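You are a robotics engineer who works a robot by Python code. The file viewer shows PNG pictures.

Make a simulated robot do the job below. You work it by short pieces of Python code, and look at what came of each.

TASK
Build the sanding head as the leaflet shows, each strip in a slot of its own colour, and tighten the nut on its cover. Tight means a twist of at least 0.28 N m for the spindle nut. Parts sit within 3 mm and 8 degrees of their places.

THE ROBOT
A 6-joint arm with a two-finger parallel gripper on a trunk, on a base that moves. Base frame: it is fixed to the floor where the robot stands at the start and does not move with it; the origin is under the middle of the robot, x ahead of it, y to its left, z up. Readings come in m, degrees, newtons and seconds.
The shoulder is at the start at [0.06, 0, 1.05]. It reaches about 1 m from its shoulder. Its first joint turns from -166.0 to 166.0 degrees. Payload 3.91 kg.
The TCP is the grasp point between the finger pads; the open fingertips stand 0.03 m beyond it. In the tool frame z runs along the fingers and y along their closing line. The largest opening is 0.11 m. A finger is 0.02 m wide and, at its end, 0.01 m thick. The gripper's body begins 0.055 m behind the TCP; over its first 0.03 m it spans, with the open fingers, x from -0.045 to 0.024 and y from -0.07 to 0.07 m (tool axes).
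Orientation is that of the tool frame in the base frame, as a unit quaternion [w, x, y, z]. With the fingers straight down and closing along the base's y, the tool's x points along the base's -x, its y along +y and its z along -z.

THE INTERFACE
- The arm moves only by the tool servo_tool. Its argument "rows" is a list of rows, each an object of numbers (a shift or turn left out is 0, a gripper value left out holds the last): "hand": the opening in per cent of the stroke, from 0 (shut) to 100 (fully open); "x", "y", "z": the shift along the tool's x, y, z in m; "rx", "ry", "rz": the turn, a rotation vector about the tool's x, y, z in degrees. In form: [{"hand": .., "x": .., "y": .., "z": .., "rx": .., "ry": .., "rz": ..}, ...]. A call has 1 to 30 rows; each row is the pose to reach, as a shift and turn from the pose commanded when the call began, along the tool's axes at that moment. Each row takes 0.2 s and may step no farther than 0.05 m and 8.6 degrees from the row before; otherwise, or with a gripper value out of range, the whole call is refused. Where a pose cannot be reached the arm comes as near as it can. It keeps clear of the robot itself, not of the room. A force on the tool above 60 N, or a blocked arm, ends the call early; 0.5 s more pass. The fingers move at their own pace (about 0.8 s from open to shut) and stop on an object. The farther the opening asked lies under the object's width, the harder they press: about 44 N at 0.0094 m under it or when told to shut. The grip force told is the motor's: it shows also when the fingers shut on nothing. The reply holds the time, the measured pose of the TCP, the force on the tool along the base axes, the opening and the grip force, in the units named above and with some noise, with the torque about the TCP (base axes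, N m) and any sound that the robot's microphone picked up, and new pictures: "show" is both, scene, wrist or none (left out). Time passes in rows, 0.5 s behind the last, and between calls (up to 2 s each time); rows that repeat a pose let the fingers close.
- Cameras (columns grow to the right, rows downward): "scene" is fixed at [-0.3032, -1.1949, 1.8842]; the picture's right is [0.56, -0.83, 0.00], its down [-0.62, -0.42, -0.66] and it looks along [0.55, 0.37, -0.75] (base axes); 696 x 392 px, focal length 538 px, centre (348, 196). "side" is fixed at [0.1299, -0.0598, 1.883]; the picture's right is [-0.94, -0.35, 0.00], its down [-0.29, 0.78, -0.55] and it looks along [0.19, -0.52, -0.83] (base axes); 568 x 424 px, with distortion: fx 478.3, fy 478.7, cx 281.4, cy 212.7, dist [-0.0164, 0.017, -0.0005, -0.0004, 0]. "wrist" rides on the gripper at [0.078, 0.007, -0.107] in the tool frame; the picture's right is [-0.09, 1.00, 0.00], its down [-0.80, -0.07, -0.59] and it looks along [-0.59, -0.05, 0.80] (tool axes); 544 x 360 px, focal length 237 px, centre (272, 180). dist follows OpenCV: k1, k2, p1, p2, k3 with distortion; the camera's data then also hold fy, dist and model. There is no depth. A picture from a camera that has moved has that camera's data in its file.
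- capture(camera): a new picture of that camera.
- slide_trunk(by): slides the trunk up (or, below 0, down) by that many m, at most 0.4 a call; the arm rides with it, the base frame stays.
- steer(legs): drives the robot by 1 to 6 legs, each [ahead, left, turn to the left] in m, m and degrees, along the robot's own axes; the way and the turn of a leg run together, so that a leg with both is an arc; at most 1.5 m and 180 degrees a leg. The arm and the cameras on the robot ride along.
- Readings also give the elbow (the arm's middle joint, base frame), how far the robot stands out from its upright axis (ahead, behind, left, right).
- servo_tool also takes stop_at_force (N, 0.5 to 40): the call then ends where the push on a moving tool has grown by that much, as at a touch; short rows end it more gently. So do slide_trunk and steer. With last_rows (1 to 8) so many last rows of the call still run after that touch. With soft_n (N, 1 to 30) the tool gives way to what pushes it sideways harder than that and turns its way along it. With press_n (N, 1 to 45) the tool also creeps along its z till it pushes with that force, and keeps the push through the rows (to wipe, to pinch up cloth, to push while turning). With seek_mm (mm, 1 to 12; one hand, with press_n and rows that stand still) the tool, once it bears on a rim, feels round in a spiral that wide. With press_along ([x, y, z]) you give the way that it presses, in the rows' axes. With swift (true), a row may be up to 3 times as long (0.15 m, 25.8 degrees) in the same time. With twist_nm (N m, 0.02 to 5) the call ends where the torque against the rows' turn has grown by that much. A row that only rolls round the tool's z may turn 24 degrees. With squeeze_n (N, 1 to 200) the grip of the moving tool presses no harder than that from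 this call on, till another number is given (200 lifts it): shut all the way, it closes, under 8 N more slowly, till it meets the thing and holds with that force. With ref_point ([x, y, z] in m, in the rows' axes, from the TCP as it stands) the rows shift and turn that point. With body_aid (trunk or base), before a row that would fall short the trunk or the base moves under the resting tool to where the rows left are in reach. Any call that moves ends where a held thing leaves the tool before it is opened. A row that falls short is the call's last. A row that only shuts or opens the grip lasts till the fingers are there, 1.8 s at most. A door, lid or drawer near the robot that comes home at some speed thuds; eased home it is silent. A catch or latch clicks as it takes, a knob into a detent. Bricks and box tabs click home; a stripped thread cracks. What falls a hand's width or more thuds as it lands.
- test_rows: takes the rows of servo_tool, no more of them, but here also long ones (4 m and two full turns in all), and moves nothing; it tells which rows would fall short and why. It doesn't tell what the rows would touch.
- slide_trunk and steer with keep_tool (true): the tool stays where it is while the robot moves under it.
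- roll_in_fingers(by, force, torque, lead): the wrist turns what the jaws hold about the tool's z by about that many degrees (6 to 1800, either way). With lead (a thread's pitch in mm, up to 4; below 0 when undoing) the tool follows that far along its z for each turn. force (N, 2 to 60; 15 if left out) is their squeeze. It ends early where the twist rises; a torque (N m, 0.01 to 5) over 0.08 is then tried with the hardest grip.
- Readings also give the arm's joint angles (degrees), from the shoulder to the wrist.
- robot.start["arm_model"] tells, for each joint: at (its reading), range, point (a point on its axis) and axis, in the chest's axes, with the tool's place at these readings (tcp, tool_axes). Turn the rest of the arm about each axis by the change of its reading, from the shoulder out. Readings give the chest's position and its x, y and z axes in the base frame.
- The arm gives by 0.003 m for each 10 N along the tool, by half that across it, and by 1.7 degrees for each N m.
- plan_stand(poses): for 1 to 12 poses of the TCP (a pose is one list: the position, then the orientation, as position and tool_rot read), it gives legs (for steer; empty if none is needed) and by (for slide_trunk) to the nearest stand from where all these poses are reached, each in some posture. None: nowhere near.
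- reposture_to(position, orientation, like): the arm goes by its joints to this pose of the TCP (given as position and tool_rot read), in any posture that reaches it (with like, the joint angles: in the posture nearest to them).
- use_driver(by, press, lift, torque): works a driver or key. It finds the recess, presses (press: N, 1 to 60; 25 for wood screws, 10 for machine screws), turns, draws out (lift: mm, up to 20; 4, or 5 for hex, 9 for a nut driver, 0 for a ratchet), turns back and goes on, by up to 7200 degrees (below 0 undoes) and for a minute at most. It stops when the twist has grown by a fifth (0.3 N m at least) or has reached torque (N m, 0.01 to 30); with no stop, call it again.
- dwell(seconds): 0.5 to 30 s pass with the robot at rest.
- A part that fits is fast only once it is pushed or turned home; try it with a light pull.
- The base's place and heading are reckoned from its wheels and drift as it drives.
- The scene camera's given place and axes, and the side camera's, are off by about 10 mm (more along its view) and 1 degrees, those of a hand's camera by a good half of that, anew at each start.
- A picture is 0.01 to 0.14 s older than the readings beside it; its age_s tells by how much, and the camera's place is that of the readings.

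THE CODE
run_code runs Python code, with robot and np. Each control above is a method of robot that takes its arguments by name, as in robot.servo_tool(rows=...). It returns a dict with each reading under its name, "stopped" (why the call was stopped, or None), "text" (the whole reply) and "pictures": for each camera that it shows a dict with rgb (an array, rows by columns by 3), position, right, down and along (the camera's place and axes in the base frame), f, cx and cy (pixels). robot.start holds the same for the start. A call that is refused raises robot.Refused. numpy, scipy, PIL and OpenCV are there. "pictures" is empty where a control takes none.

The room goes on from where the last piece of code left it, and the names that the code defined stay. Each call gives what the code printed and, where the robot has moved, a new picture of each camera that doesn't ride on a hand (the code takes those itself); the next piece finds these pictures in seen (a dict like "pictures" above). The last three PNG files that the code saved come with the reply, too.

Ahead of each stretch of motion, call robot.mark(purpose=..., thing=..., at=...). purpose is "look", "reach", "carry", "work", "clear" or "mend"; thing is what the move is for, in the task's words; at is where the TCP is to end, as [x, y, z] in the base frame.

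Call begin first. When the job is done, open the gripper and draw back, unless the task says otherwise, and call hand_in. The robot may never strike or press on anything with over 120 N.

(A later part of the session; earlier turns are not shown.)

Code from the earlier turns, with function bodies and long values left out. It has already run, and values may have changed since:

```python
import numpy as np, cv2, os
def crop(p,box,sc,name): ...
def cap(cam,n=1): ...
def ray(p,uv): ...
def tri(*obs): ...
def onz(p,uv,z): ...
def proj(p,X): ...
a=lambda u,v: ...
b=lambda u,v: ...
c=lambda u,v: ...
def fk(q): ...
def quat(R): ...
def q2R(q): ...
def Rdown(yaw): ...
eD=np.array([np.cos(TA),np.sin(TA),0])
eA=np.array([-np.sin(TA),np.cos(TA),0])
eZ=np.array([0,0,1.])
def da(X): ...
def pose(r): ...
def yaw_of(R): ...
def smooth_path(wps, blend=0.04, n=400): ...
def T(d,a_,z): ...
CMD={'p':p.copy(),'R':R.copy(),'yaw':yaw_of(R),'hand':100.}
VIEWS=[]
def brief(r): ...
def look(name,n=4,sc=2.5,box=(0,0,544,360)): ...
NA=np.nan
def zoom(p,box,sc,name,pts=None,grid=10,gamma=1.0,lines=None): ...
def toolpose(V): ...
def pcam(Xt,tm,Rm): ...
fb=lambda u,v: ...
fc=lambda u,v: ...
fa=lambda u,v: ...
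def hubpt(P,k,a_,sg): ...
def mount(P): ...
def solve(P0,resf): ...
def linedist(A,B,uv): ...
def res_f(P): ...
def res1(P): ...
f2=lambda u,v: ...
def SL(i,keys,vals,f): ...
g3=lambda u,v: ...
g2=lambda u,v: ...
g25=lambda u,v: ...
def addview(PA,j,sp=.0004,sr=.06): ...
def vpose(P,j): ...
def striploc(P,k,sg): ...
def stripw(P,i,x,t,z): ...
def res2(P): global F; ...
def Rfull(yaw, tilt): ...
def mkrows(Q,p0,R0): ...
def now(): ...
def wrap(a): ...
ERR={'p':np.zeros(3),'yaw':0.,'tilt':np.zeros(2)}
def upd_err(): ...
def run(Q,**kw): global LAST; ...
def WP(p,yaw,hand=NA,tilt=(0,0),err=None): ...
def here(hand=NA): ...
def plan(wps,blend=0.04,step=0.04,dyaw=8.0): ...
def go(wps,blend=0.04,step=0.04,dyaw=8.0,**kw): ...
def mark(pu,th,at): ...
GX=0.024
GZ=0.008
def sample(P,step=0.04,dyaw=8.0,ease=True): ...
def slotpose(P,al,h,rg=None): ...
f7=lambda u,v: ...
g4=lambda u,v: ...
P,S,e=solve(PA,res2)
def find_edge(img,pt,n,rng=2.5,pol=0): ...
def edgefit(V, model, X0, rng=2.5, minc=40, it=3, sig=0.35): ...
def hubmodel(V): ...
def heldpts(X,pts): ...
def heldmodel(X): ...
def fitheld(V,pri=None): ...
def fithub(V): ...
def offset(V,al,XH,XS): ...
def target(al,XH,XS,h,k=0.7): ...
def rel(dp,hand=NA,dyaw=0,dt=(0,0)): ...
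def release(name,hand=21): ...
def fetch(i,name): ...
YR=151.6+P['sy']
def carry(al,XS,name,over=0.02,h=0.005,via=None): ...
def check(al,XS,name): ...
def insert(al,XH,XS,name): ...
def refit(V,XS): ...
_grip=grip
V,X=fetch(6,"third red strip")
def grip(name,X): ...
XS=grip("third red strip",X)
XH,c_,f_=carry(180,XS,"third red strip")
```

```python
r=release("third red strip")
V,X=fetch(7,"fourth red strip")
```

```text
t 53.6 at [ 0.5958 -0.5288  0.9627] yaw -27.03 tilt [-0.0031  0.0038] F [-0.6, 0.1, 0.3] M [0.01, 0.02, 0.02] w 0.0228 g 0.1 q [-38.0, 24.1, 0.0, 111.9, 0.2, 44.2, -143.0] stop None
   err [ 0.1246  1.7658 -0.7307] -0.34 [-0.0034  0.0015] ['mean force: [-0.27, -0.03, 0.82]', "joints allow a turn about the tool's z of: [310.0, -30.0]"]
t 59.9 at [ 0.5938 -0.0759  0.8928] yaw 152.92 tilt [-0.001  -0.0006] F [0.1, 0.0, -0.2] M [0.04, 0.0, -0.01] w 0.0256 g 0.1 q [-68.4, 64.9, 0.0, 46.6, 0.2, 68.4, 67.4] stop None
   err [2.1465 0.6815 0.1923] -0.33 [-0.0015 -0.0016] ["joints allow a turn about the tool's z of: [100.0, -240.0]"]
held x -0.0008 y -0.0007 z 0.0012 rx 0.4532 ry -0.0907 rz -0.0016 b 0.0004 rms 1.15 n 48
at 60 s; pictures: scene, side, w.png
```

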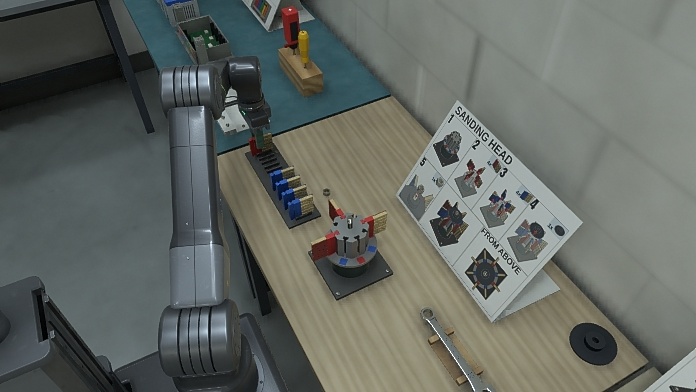

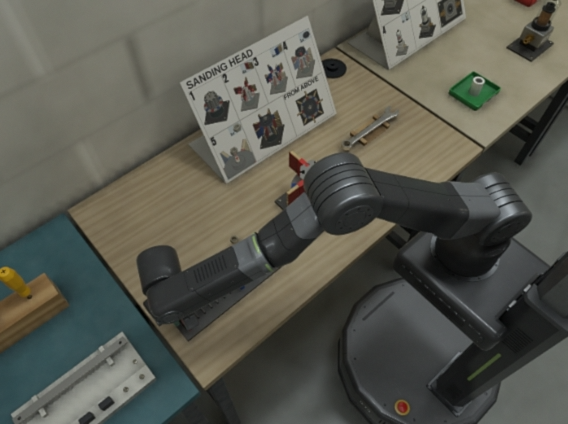

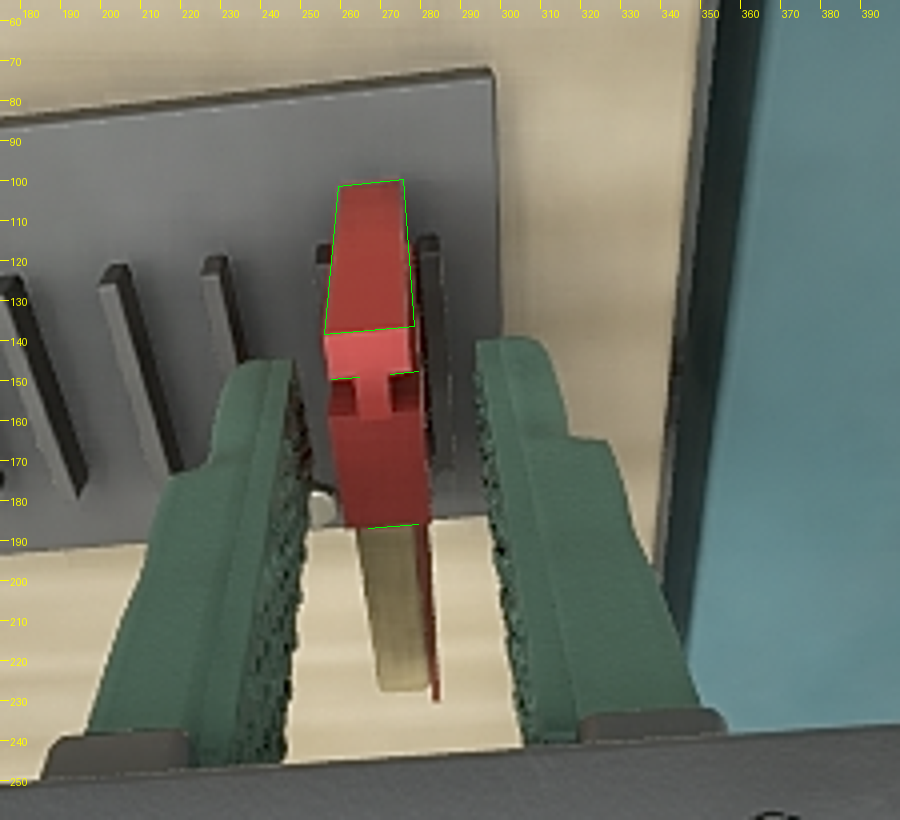

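```python
E_HUB=dict(p=T(0.0025,0.0008,-0.0005),yaw=-0.3,tilt=np.array([-0.002,0.0]))
E_RACK=dict(p=T(0.002,0.001,-0.0003),yaw=-0.3,tilt=np.array([-0.001,-0.0015]))
XS=grip("fourth red strip",X)
XH,c_,f_=carry(-90,XS,"fourth red strip",over=0.052,via=[WP(T(0.633,-0.40,1.082),YR-62,err=E_HUB)])
```

```text
t 60.8 at [ 0.5953 -0.0756  0.8925] yaw 153.08 tilt [-0.001  -0.0008] F [0.3, -0.3, 0.4] M [0.01, -0.01, -0.01] w 0.0108 g 44.0 q [-68.4, 65.0, 0.0, 46.5, 0.2, 68.4, 67.3] stop None
   err [2.9571 1.5398 1.6957] -0.17 [-0.0015 -0.0018] ["joints allow a turn about the tool's z of: [100.0, -240.0]"]
held x 0.0003 y 0.0000 z -0.0002 rx 0.6327 ry -0.0040 rz -0.0302 b 0.0001 rms 0.82 n 48
t 65.9 at [ 0.6488 -0.5811  1.0272] yaw 63.35 tilt [0.0008 0.0018] F [-0.4, 0.1, -0.6] M [0.02, -0.02, -0.05] w 0.0108 g 43.8 q [-26.7, 19.8, 0.0, 103.2, 0.1, 56.8, 115.3] stop None
   err [-1.1123  0.0688 -0.5112] 0.04 [-0.0027  0.0025] ["joints allow a turn about the tool's z of: [50.0, -280.0]"]
hub hd 0.6488 ha -0.5293 hz 0.9587 hy 1.4699 b 0.0001 bt 0.0001 rms 1.04 n 66
foot bottom/top off (r,t,z) mm [[-0.66, -1.64, 5.17], [-0.56, -1.45, 60.82]] dyaw 0.28
at 66 s; pictures: scene, side, b.png, w.png
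```

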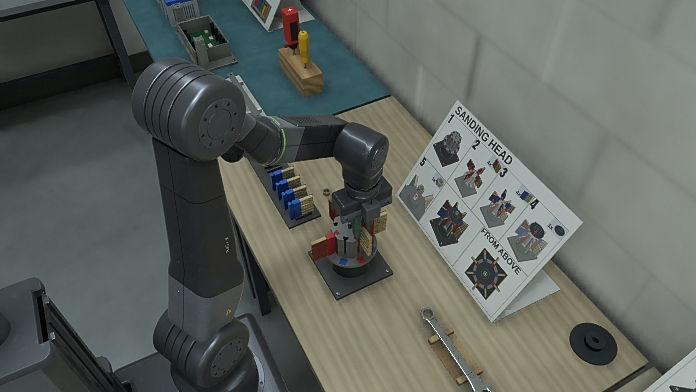

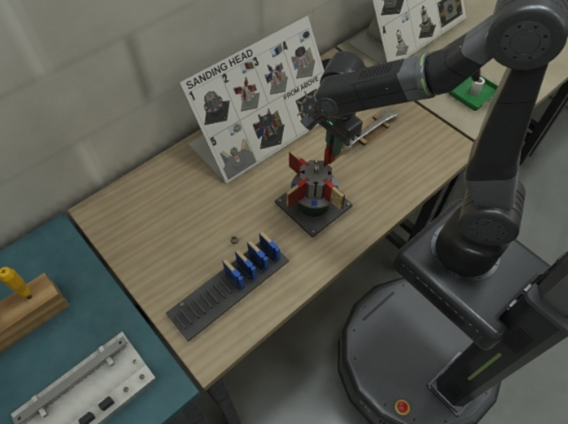

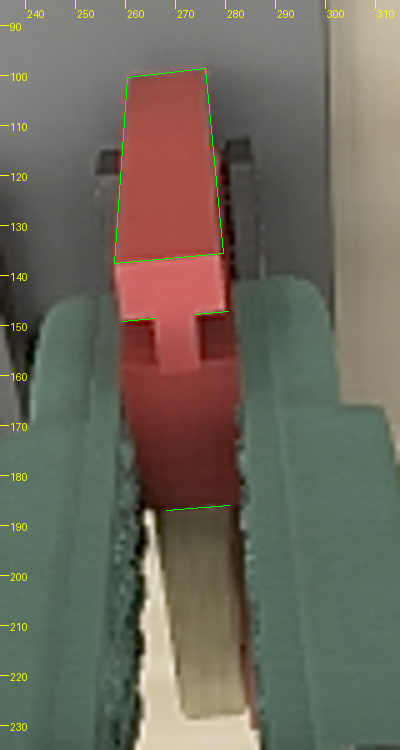

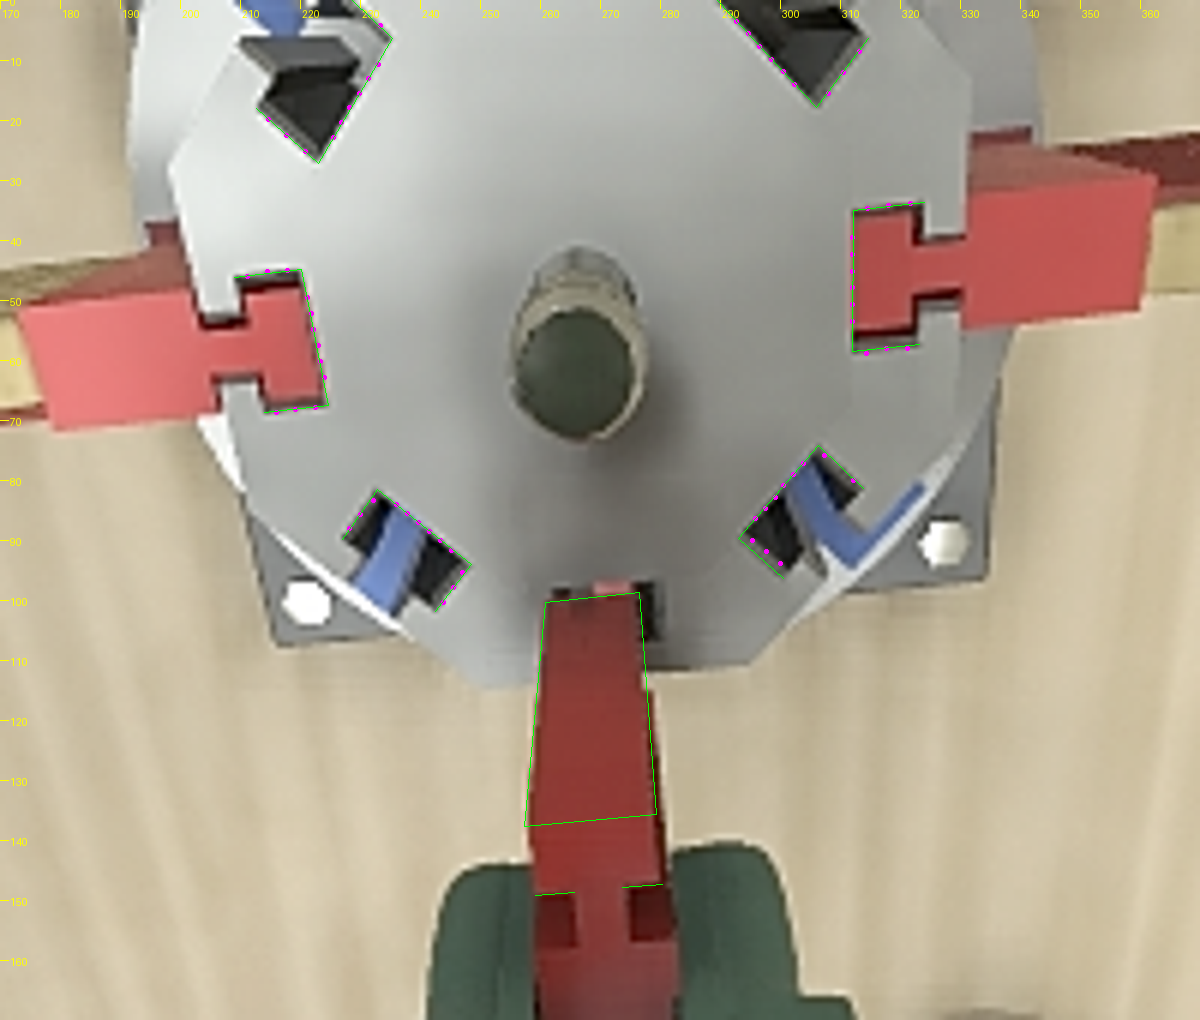

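```python
r=insert(-90,XH,XS,"fourth red strip")
```

```text
foot bottom/top off (r,t,z) mm [[-0.66, -1.64, 5.17], [-0.56, -1.45, 60.82]] dyaw 0.28
t 67.3 at [ 0.6524 -0.5815  1.0235] yaw 63.37 tilt [0.0035 0.0027] F [0.1, -0.8, -1.1] M [-0.01, -0.03, -0.01] w 0.0108 g 43.8 q [-26.4, 20.5, 0.0, 103.2, 0.2, 56.1, 115.0] stop stopped in row 4: the force on the tool changed by as much as was asked; the commanded pose now lies on the row's line, as far along as the tool got
   err [-1.1123  0.0688 -0.5056] 0.05 [0.     0.0034] ["joints allow a turn about the tool's z of: [50.0, -280.0]", "stopped in row 4: the force on the tool changed by as much as was asked; the commanded pose now lies on the row's line, as far along as the tool got"]
went in mm -1.38399254959376
hub hd 0.6501 ha -0.5296 hz 0.9589 hy 1.6857 b -0.0000 bt 0.0001 rms 1.25 n 64
foot bottom/top off (r,t,z) mm [[-0.7, 0.7, 1.25], [-0.49, 0.77, 56.91]] dyaw 0.08
at 67 s; pictures: scene, side, w.png
```

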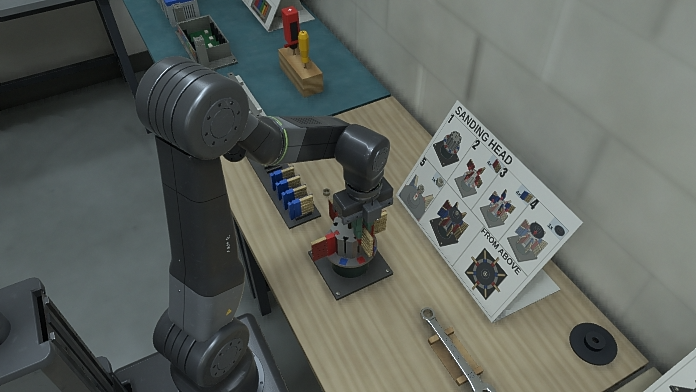

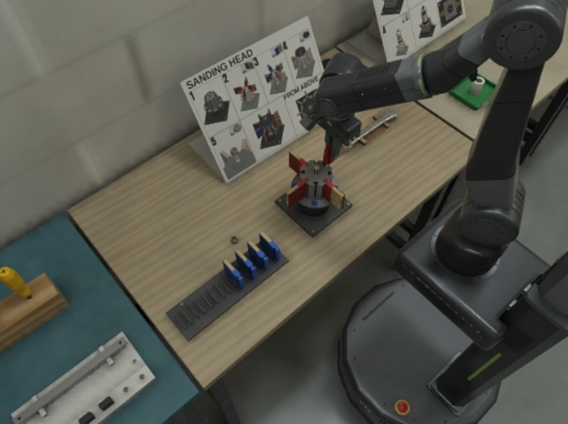

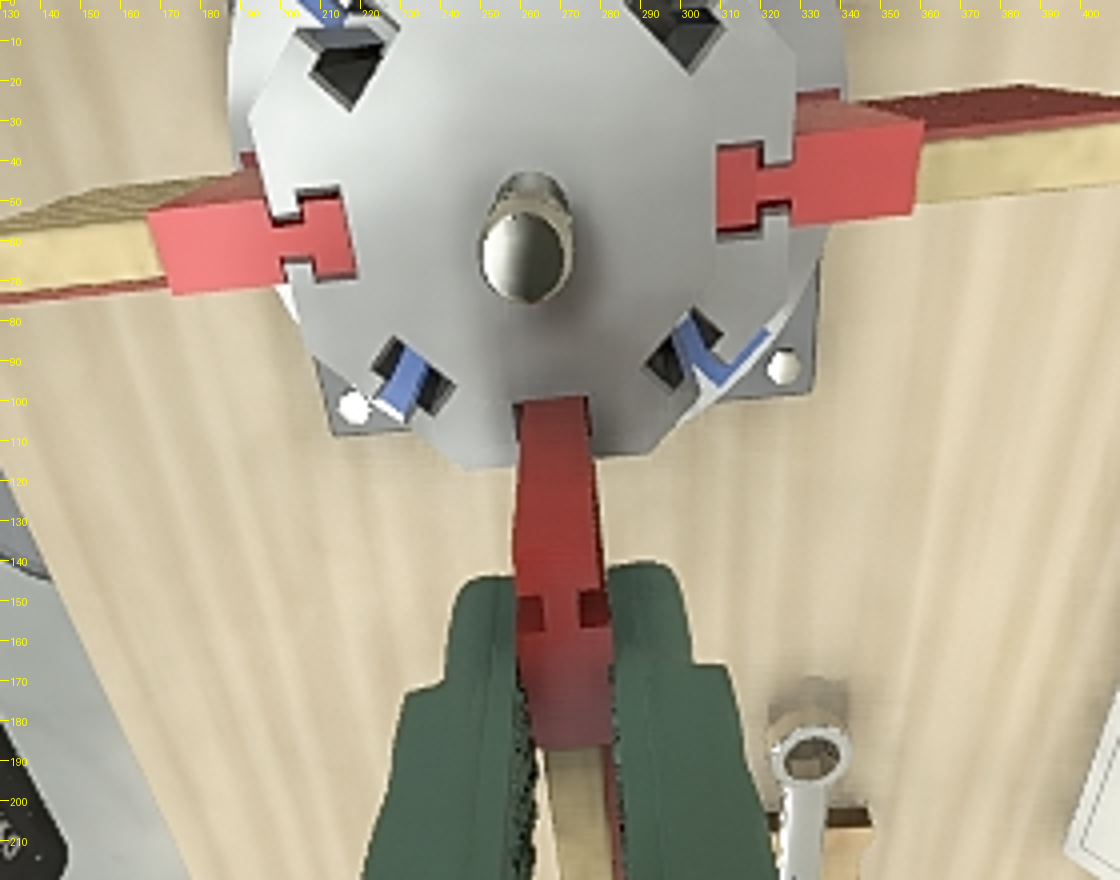

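```python
Vh=VIEWS[-2]; c0,f0=offset(Vh,-90,XH,XS); CMD['p'][:2]=(Vh['cmd']['p']+(c0-f0[0]))[:2]; upd_err(); print(da(ERR['p']))
def insert(al,XH,XS,name,purpose="carry",rb=0.0002):
    V=VIEWS[-1]; c_,f_=offset(V,al,XH,XS)
    an=np.radians(al+XH['hy']);er=np.cos(an)*eD+np.sin(an)*eA; c_=c_+rb*er
    corr=(c_-f_[0])*np.array([1,1,0]); corr2=(c_-f_.mean(0))*np.array([1,1,0])-0.0004*er; h=f_[0][2]-c_[2]
    assert np.linalg.norm(corr)<0.003 and -0.001<h<0.012
    mark(purpose,name+" down its slot",CMD['p']+corr-(h+P['H'])*eZ)
    if h>0.003: Q=[rel(corr-max(0.0005,h-0.004)*eZ),rel(corr-(h-0.0025)*eZ),rel(corr-(h-0.001)*eZ)]
    else: Q=[rel(corr+0.0007*eZ),rel(corr+0.0003*eZ)]
    Q+=[rel(corr-(h+0.002)*eZ),rel(corr-(h+0.007)*eZ)]
    Q+=[rel(corr2-(h+z)*eZ) for z in (0.022,0.037,0.052,0.057,0.060,0.062,0.064,0.066)]
    z0=CMD['p'][2]; ERR['p'][2]=0.5*(ERR['p'][2]+E_HUB['p'][2])
    r=run(np.array(Q),stop_at_force=6)
    if r['stopped']: CMD['p'][:2]=Q[-1][:2] if z0-CMD['p'][2]>0.03 else Q[0][:2]
    upd_err()
    print('went in mm',(z0-CMD['p'][2]-h)*1000)
    V=look(name+' home'); XH2,obs=fithub(V); offset(V,al,XH2,XS); zoom(V,(130,0,410,220),4,'w.png',gamma=0.8)
    return r
XH,obs=fithub(VIEWS[-1])
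r=insert(-90,XH,XS,"fourth red strip")
```

```text
foot bottom/top off (r,t,z) mm [[-0.66, -1.64, 5.17], [-0.56, -1.45, 60.82]] dyaw 0.28
[ 0.0008  0.0004 -0.0005]
hub hd 0.6501 ha -0.5296 hz 0.9589 hy 1.6857 b -0.0000 bt 0.0001 rms 1.25 n 64
foot bottom/top off (r,t,z) mm [[-0.7, 0.7, 1.25], [-0.49, 0.77, 56.91]] dyaw 0.08
t 71.1 at [ 0.6513 -0.582   0.9636] yaw 63.33 tilt [-0.0008  0.0014] F [-1.6, -2.5, 2.6] M [-0.05, -0.01, 0.02] w 0.0108 g 43.4 q [-26.4, 27.1, 0.0, 107.1, 0.1, 45.7, 115.1] stop stopped in row 11: the force on the tool changed by as much as was asked; the commanded pose now lies on the row's line, as far along as the tool got
   err [ 0.8378  0.3547 -0.5028] 0.02 [-0.0043  0.0021] ["joints allow a turn about the tool's z of: [50.0, -280.0]", "stopped in row 11: the force on the tool changed by as much as was asked; the commanded pose now lies on the row's line, as far along as the tool got"]
went in mm 58.59145572550006
hub hd 0.6495 ha -0.5285 hz 0.9582 hy 1.4071 b 0.0002 bt -0.0004 rms 1.82 n 50
foot bottom/top off (r,t,z) mm [[1.04, 0.14, -57.99], [1.08, 0.4, -2.33]] dyaw 0.32
at 71 s; pictures: scene, side, w.png
```

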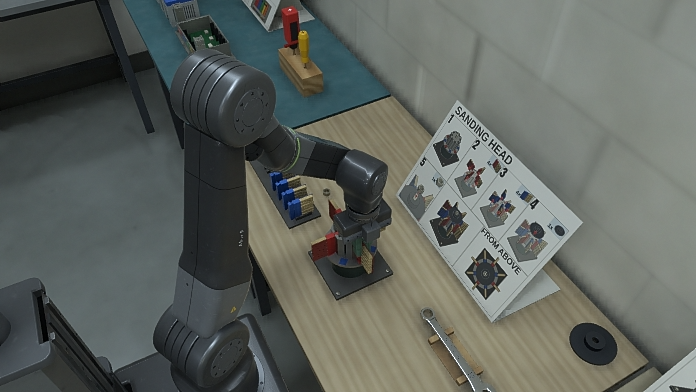

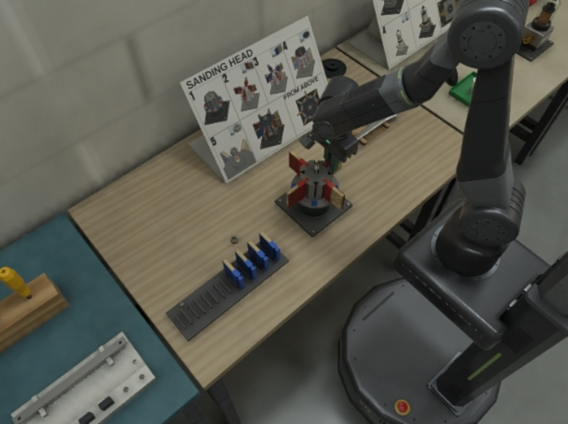

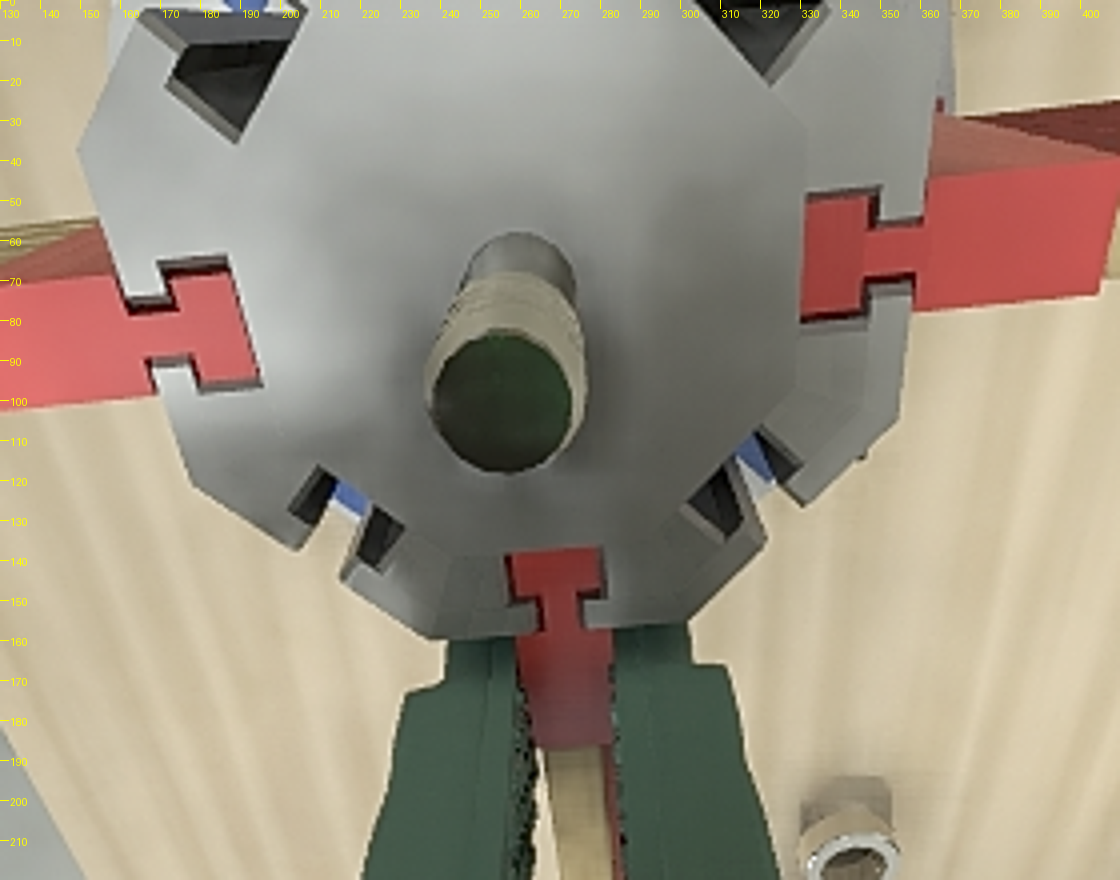

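```python
def fetch(i,name,rise=0.09):
    G=stripw(P,i,GX,0,GZ)
    mark("reach",name,G)
    up=rel(0.045*eZ,21); up2=rel(rise*eZ,21)
    r=go([up,up2,WP(G+0.075*eZ,YR,24,err=E_RACK),WP(G+0.035*eZ,YR,24,err=E_RACK),WP(G,YR,24,err=E_RACK)],blend=[0.001,0.03,0.04,0.001])
    V=look(name+' at'); V['held']=False
    X=fitheld(V,dict(y=(0,.003),z=(0,.001)))
    zoom(V,(175,55,400,260),4,'w.png',lines=[m[:2] for m in heldmodel(X)],gamma=0.8)
    return V,X
E_RACK=dict(p=T(0.0018,0.0012,0.0),yaw=-0.3,tilt=np.array([-0.001,-0.0015]))
r=release("fourth red strip")
V,X=fetch(3,"first blue strip",rise=0.11)
```

```text
t 72.0 at [ 0.651  -0.5797  0.9638] yaw 63.39 tilt [-0.0006 -0.0004] F [-0.2, -0.5, 0.7] M [0.0, 0.02, 0.0] w 0.0228 g 0.0 q [-26.5, 27.2, 0.0, 107.0, 0.1, 45.7, 115.2] stop None
   err [ 0.1253  2.554  -0.2918] 0.08 [-0.0041  0.0003] ['mean force: [-0.8, -1.6, 1.52]', "joints allow a turn about the tool's z of: [50.0, -280.0]"]
t 76.0 at [ 0.5994 -0.227   0.8918] yaw 153.15 tilt [0.0021 0.0001] F [-0.1, 0.7, -0.7] M [-0.02, 0.05, 0.04] w 0.026 g 0.1 q [-62.4, 51.0, 0.0, 77.0, 0.1, 51.7, 61.2] stop None
   err [ 3.2869  3.2885 -0.2286] -0.15 [ 0.0011 -0.0014] ["joints allow a turn about the tool's z of: [110.0, -230.0]"]
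held x 0.0012 y -0.0013 z -0.0006 rx 0.1289 ry 0.2126 rz 0.0210 b 0.0002 rms 0.66 n 46
at 76 s; pictures: scene, side, w.png
```

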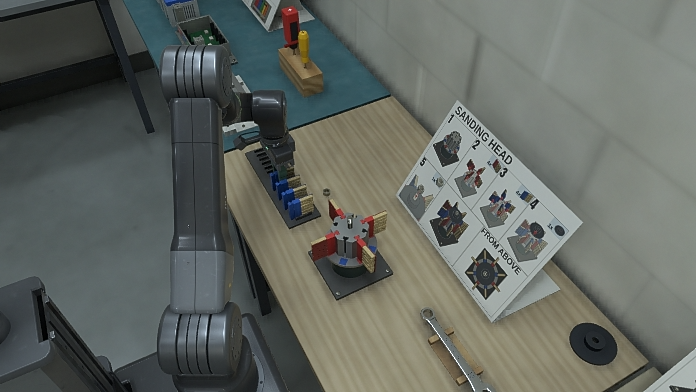

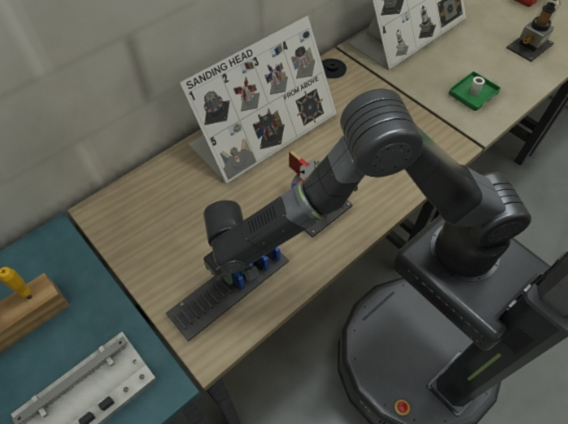

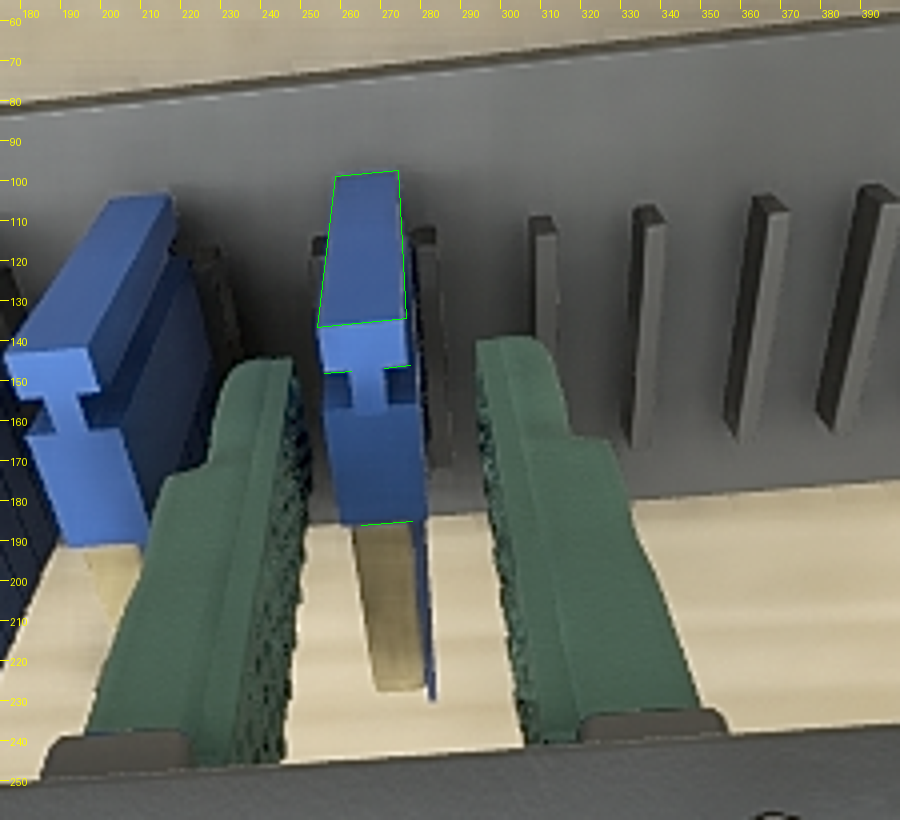

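```python
def carry(al,XS,name,over=0.025,h=0.005,via=None,lift=0.15):
    XH=dict(hd=0.6498,ha=-0.5277,hz=0.9587,hy=1.4)
    p_,y_,t_=target(al,XH,XS,h,k=0.5)
    an=np.radians(al);p_=p_+0.0008*(np.cos(an)*eD+np.sin(an)*eA)
    mark("carry",name+" to its slot",p_-(h+P['H'])*eZ)
    wps=[rel(0.065*eZ),rel(lift*eZ)]+(via or [])+[WP(p_+over*eZ,y_,NA,t_,err=E_HUB),WP(p_+0.0008*eZ,y_,NA,t_,err=E_HUB)]
    Q=plan(wps,blend=[0.001,0.04]+[0.05]*len(via or [])+[min(over,0.02)])
    Q=np.vstack([Q,WP(p_,y_,NA,t_,err=E_HUB)])
    r=run(Q)
    return check(al,XS,name)
E_HUB=dict(p=T(0.0012,0.0016,-0.0005),yaw=-0.25,tilt=np.array([-0.002,0.001]))
E_RACK=dict(p=T(0.0025,0.002,0.0),yaw=-0.25,tilt=np.array([0,-0.0015]))
XS=grip("first blue strip",X)
XH,c_,f_=carry(135,XS,"first blue strip")
```

```text
t 76.8 at [ 0.598  -0.2299  0.8916] yaw 153.12 tilt [ 0.     -0.0011] F [-0.1, 0.0, 0.3] M [-0.03, 0.03, 0.01] w 0.0107 g 43.9 q [-62.4, 50.8, 0.0, 77.5, 0.1, 51.5, 61.3] stop None
   err [ 3.2028  1.6228 -0.3992] -0.18 [-0.001  -0.0026] ["joints allow a turn about the tool's z of: [110.0, -230.0]"]
held x -0.0006 y -0.0001 z 0.0001 rx -0.1123 ry 0.1704 rz -0.0254 b 0.0001 rms 0.48 n 47
t 81.7 at [ 0.6124 -0.489   1.027 ] yaw -71.93 tilt [0.004  0.0045] F [-0.3, -0.2, -0.5] M [0.02, -0.03, -0.01] w 0.0107 g 43.7 q [-41.1, 20.2, 0.0, 102.7, 0.1, 56.9, -95.0] stop None
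   err [ 1.723   4.2682 -0.94  ] -0.18 [0.0022 0.004 ] ["joints allow a turn about the tool's z of: [260.0, -70.0]"]
hub hd 0.6494 ha -0.5258 hz 0.9583 hy 1.3747 b 0.0003 bt 0.0001 rms 0.46 n 66
foot bottom/top off (r,t,z) mm [[0.8, -1.51, 4.89], [0.8, -1.26, 60.55]] dyaw 0.10
at 82 s; pictures: scene, side, b.png, w.png
```

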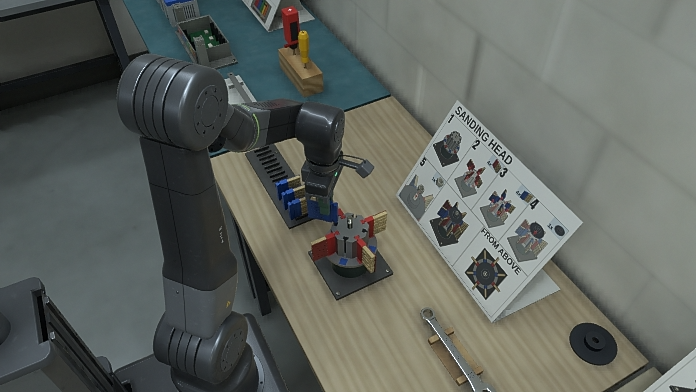

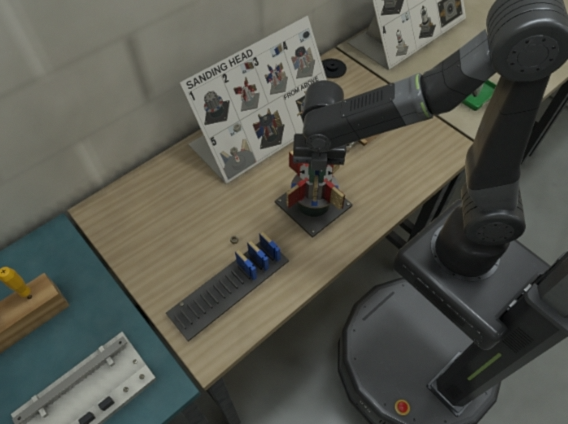

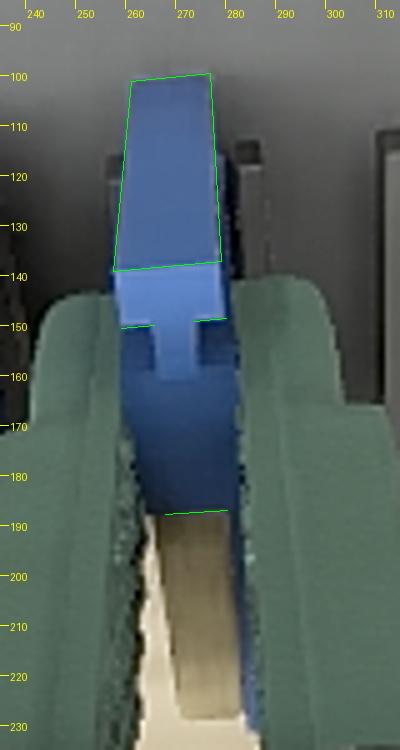

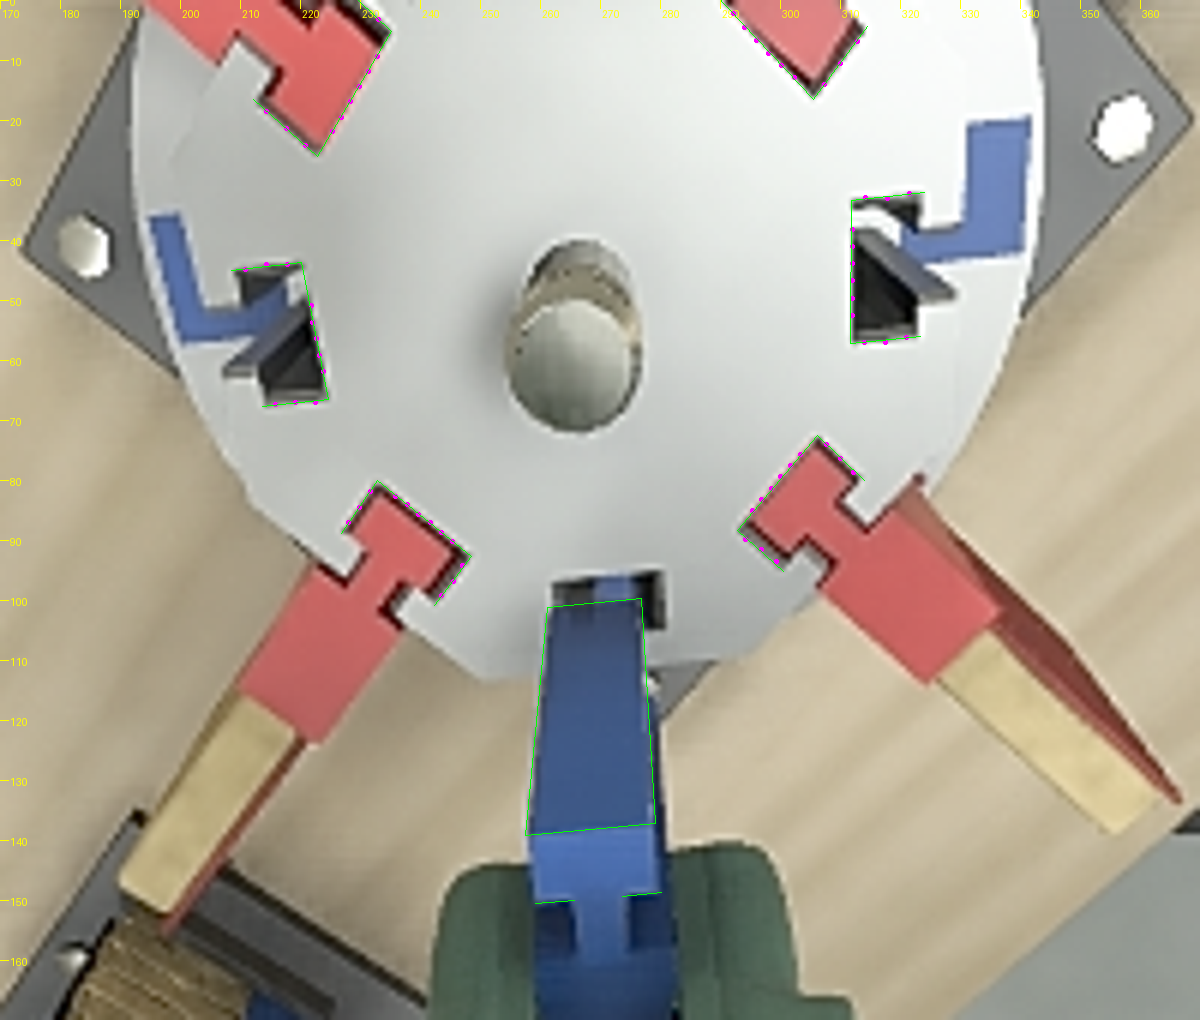

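```python
r=insert(135,XH,XS,"first blue strip")
```

```text
foot bottom/top off (r,t,z) mm [[0.8, -1.51, 4.89], [0.8, -1.26, 60.55]] dyaw 0.10
t 85.8 at [ 0.6109 -0.4911  0.9641] yaw -71.98 tilt [0.0039 0.0049] F [1.6, 1.4, 0.5] M [0.0, 0.05, -0.01] w 0.0107 g 43.5 q [-41.1, 27.0, 0.0, 107.0, 0.2, 45.8, -95.0] stop stopped in row 12: the force on the tool changed by as much as was asked; the commanded pose now lies on the row's line, as far along as the tool got
   err [ 1.723   4.2682 -0.72  ] -0.23 [0.0021 0.0044] ["joints allow a turn about the tool's z of: [260.0, -70.0]", "stopped in row 12: the force on the tool changed by as much as was asked; the commanded pose now lies on the row's line, as far along as the tool got"]
went in mm 58.201868230195686
hub hd 0.6492 ha -0.5264 hz 0.9584 hy 1.4169 b 0.0001 bt -0.0008 rms 1.17 n 63
foot bottom/top off (r,t,z) mm [[0.63, 0.36, -58.04], [0.6, 0.62, -2.38]] dyaw 0.00
at 86 s; pictures: scene, side, w.png
```

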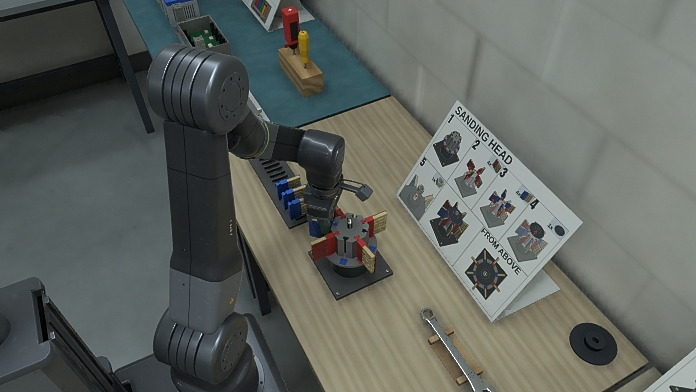

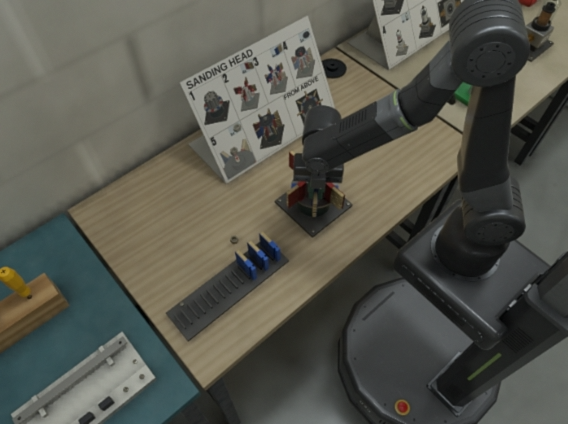

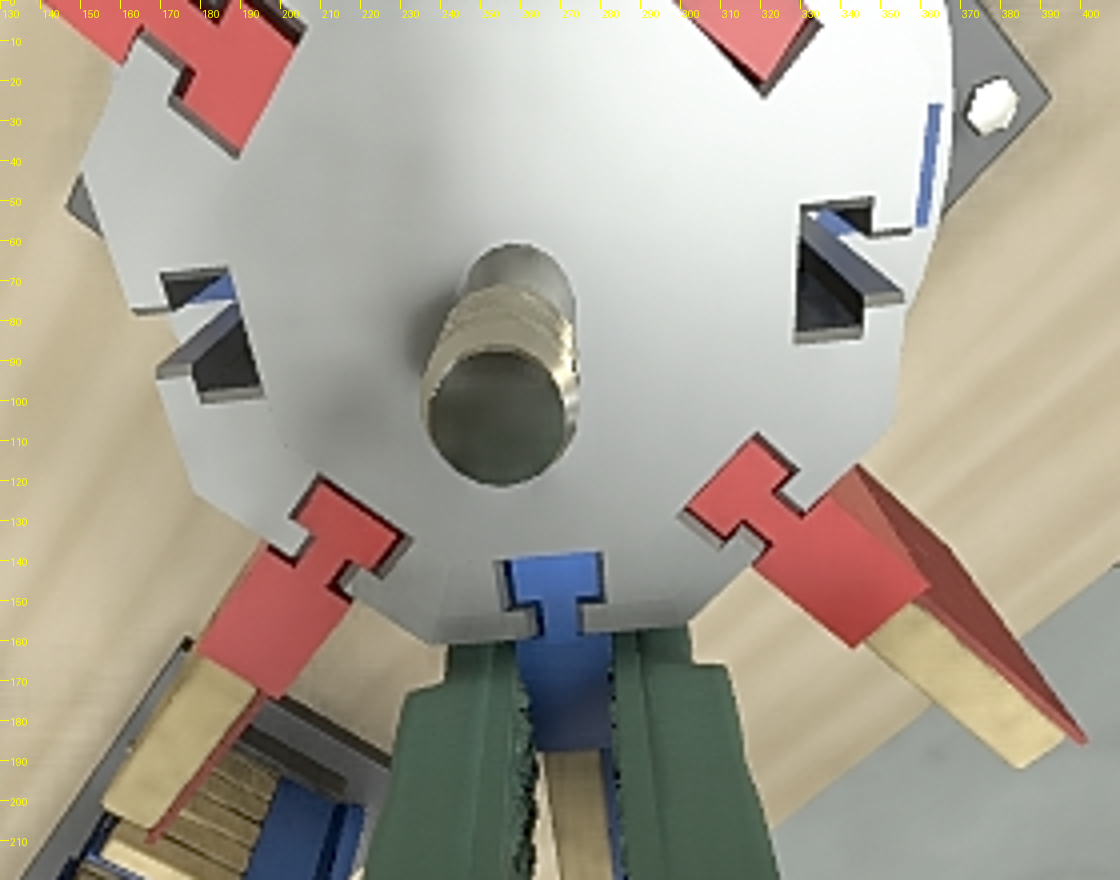

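```python
r=release("first blue strip")
V,X=fetch(2,"second blue strip",rise=0.075)
```

```text
t 86.5 at [ 0.6105 -0.4931  0.964 ] yaw -72.01 tilt [0.0009 0.003 ] F [-0.1, 0.1, -0.2] M [0.01, 0.02, 0.0] w 0.0228 g 0.1 q [-41.0, 27.0, 0.0, 107.1, 0.1, 45.7, -95.1] stop None
   err [ 0.0601  1.8377 -0.808 ] -0.26 [-0.0009  0.0025] ['mean force: [0.6, 0.94, 0.25]', "joints allow a turn about the tool's z of: [260.0, -70.0]"]
t 92.0 at [ 0.5976 -0.2674  0.8907] yaw 153.27 tilt [-0.0039  0.0006] F [0.1, 0.0, 0.5] M [0.05, 0.03, -0.02] w 0.0257 g 0.0 q [-60.4, 48.1, 0.0, 83.5, 0.2, 48.4, 59.1] stop None
   err [ 1.2838  1.8299 -1.3473] 0.01 [-0.0039 -0.0009] ["joints allow a turn about the tool's z of: [110.0, -230.0]"]
held x -0.0013 y 0.0005 z -0.0009 rx -0.1553 ry -0.0042 rz 0.0381 b 0.0001 rms 0.58 n 48
at 92 s; pictures: scene, side, w.png
```

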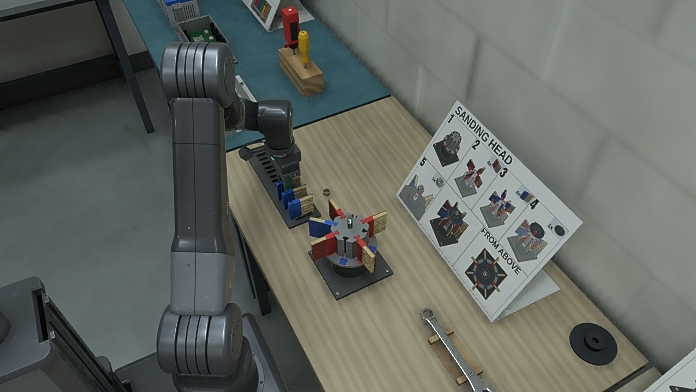

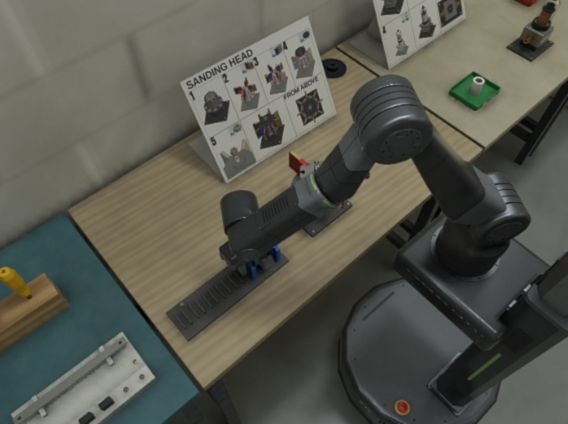

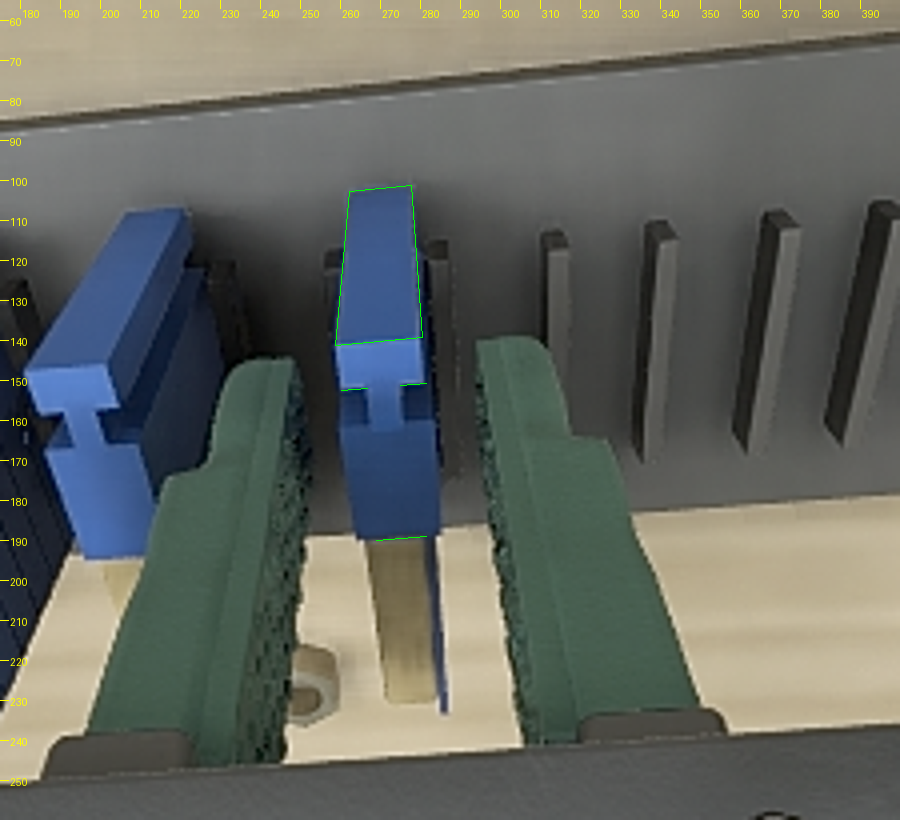

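```python
E_HUB=dict(p=T(0.0012,0.0016,-0.0007),yaw=-0.25,tilt=np.array([-0.001,0.0]))
E_RACK=dict(p=T(0.0018,0.0017,-0.0005),yaw=-0.2,tilt=np.array([-0.001,-0.0015]))
XS=grip("second blue strip",X)
XH,c_,f_=carry(45,XS,"second blue strip")
```

```text
t 92.9 at [ 0.5986 -0.2676  0.8932] yaw 153.19 tilt [-0.0047 -0.0035] F [0.5, 0.4, 0.3] M [0.03, 0.01, -0.03] w 0.0106 g 43.6 q [-60.3, 48.1, 0.0, 83.2, 0.2, 48.8, 58.9] stop None
   err [1.1854 1.0033 0.8251] -0.07 [-0.0047 -0.005 ] ["joints allow a turn about the tool's z of: [110.0, -230.0]"]
held x 0.0005 y -0.0001 z 0.0005 rx -0.3796 ry -0.0977 rz -0.0699 b 0.0002 rms 0.44 n 47
t 95.9 at [ 0.6879 -0.4896  1.0279] yaw -161.93 tilt [ 0.0021 -0.0011] F [0.2, -0.3, 0.2] M [0.02, 0.02, 0.0] w 0.0106 g 44.5 q [-34.9, 27.4, 0.0, 92.1, 0.0, 60.4, -11.1] stop None
   err [ 2.571   0.9928 -0.6273] -0.18 [0.0016 0.0001] ["joints allow a turn about the tool's z of: [180.0, -160.0]"]
hub hd 0.6522 ha -0.5275 hz 0.9586 hy 1.4101 b 0.0001 bt 0.0002 rms 0.38 n 63
foot bottom/top off (r,t,z) mm [[-0.35, 0.05, 5.07], [-0.53, 0.04, 60.73]] dyaw 0.06
at 96 s; pictures: scene, side, b.png, w.png
```

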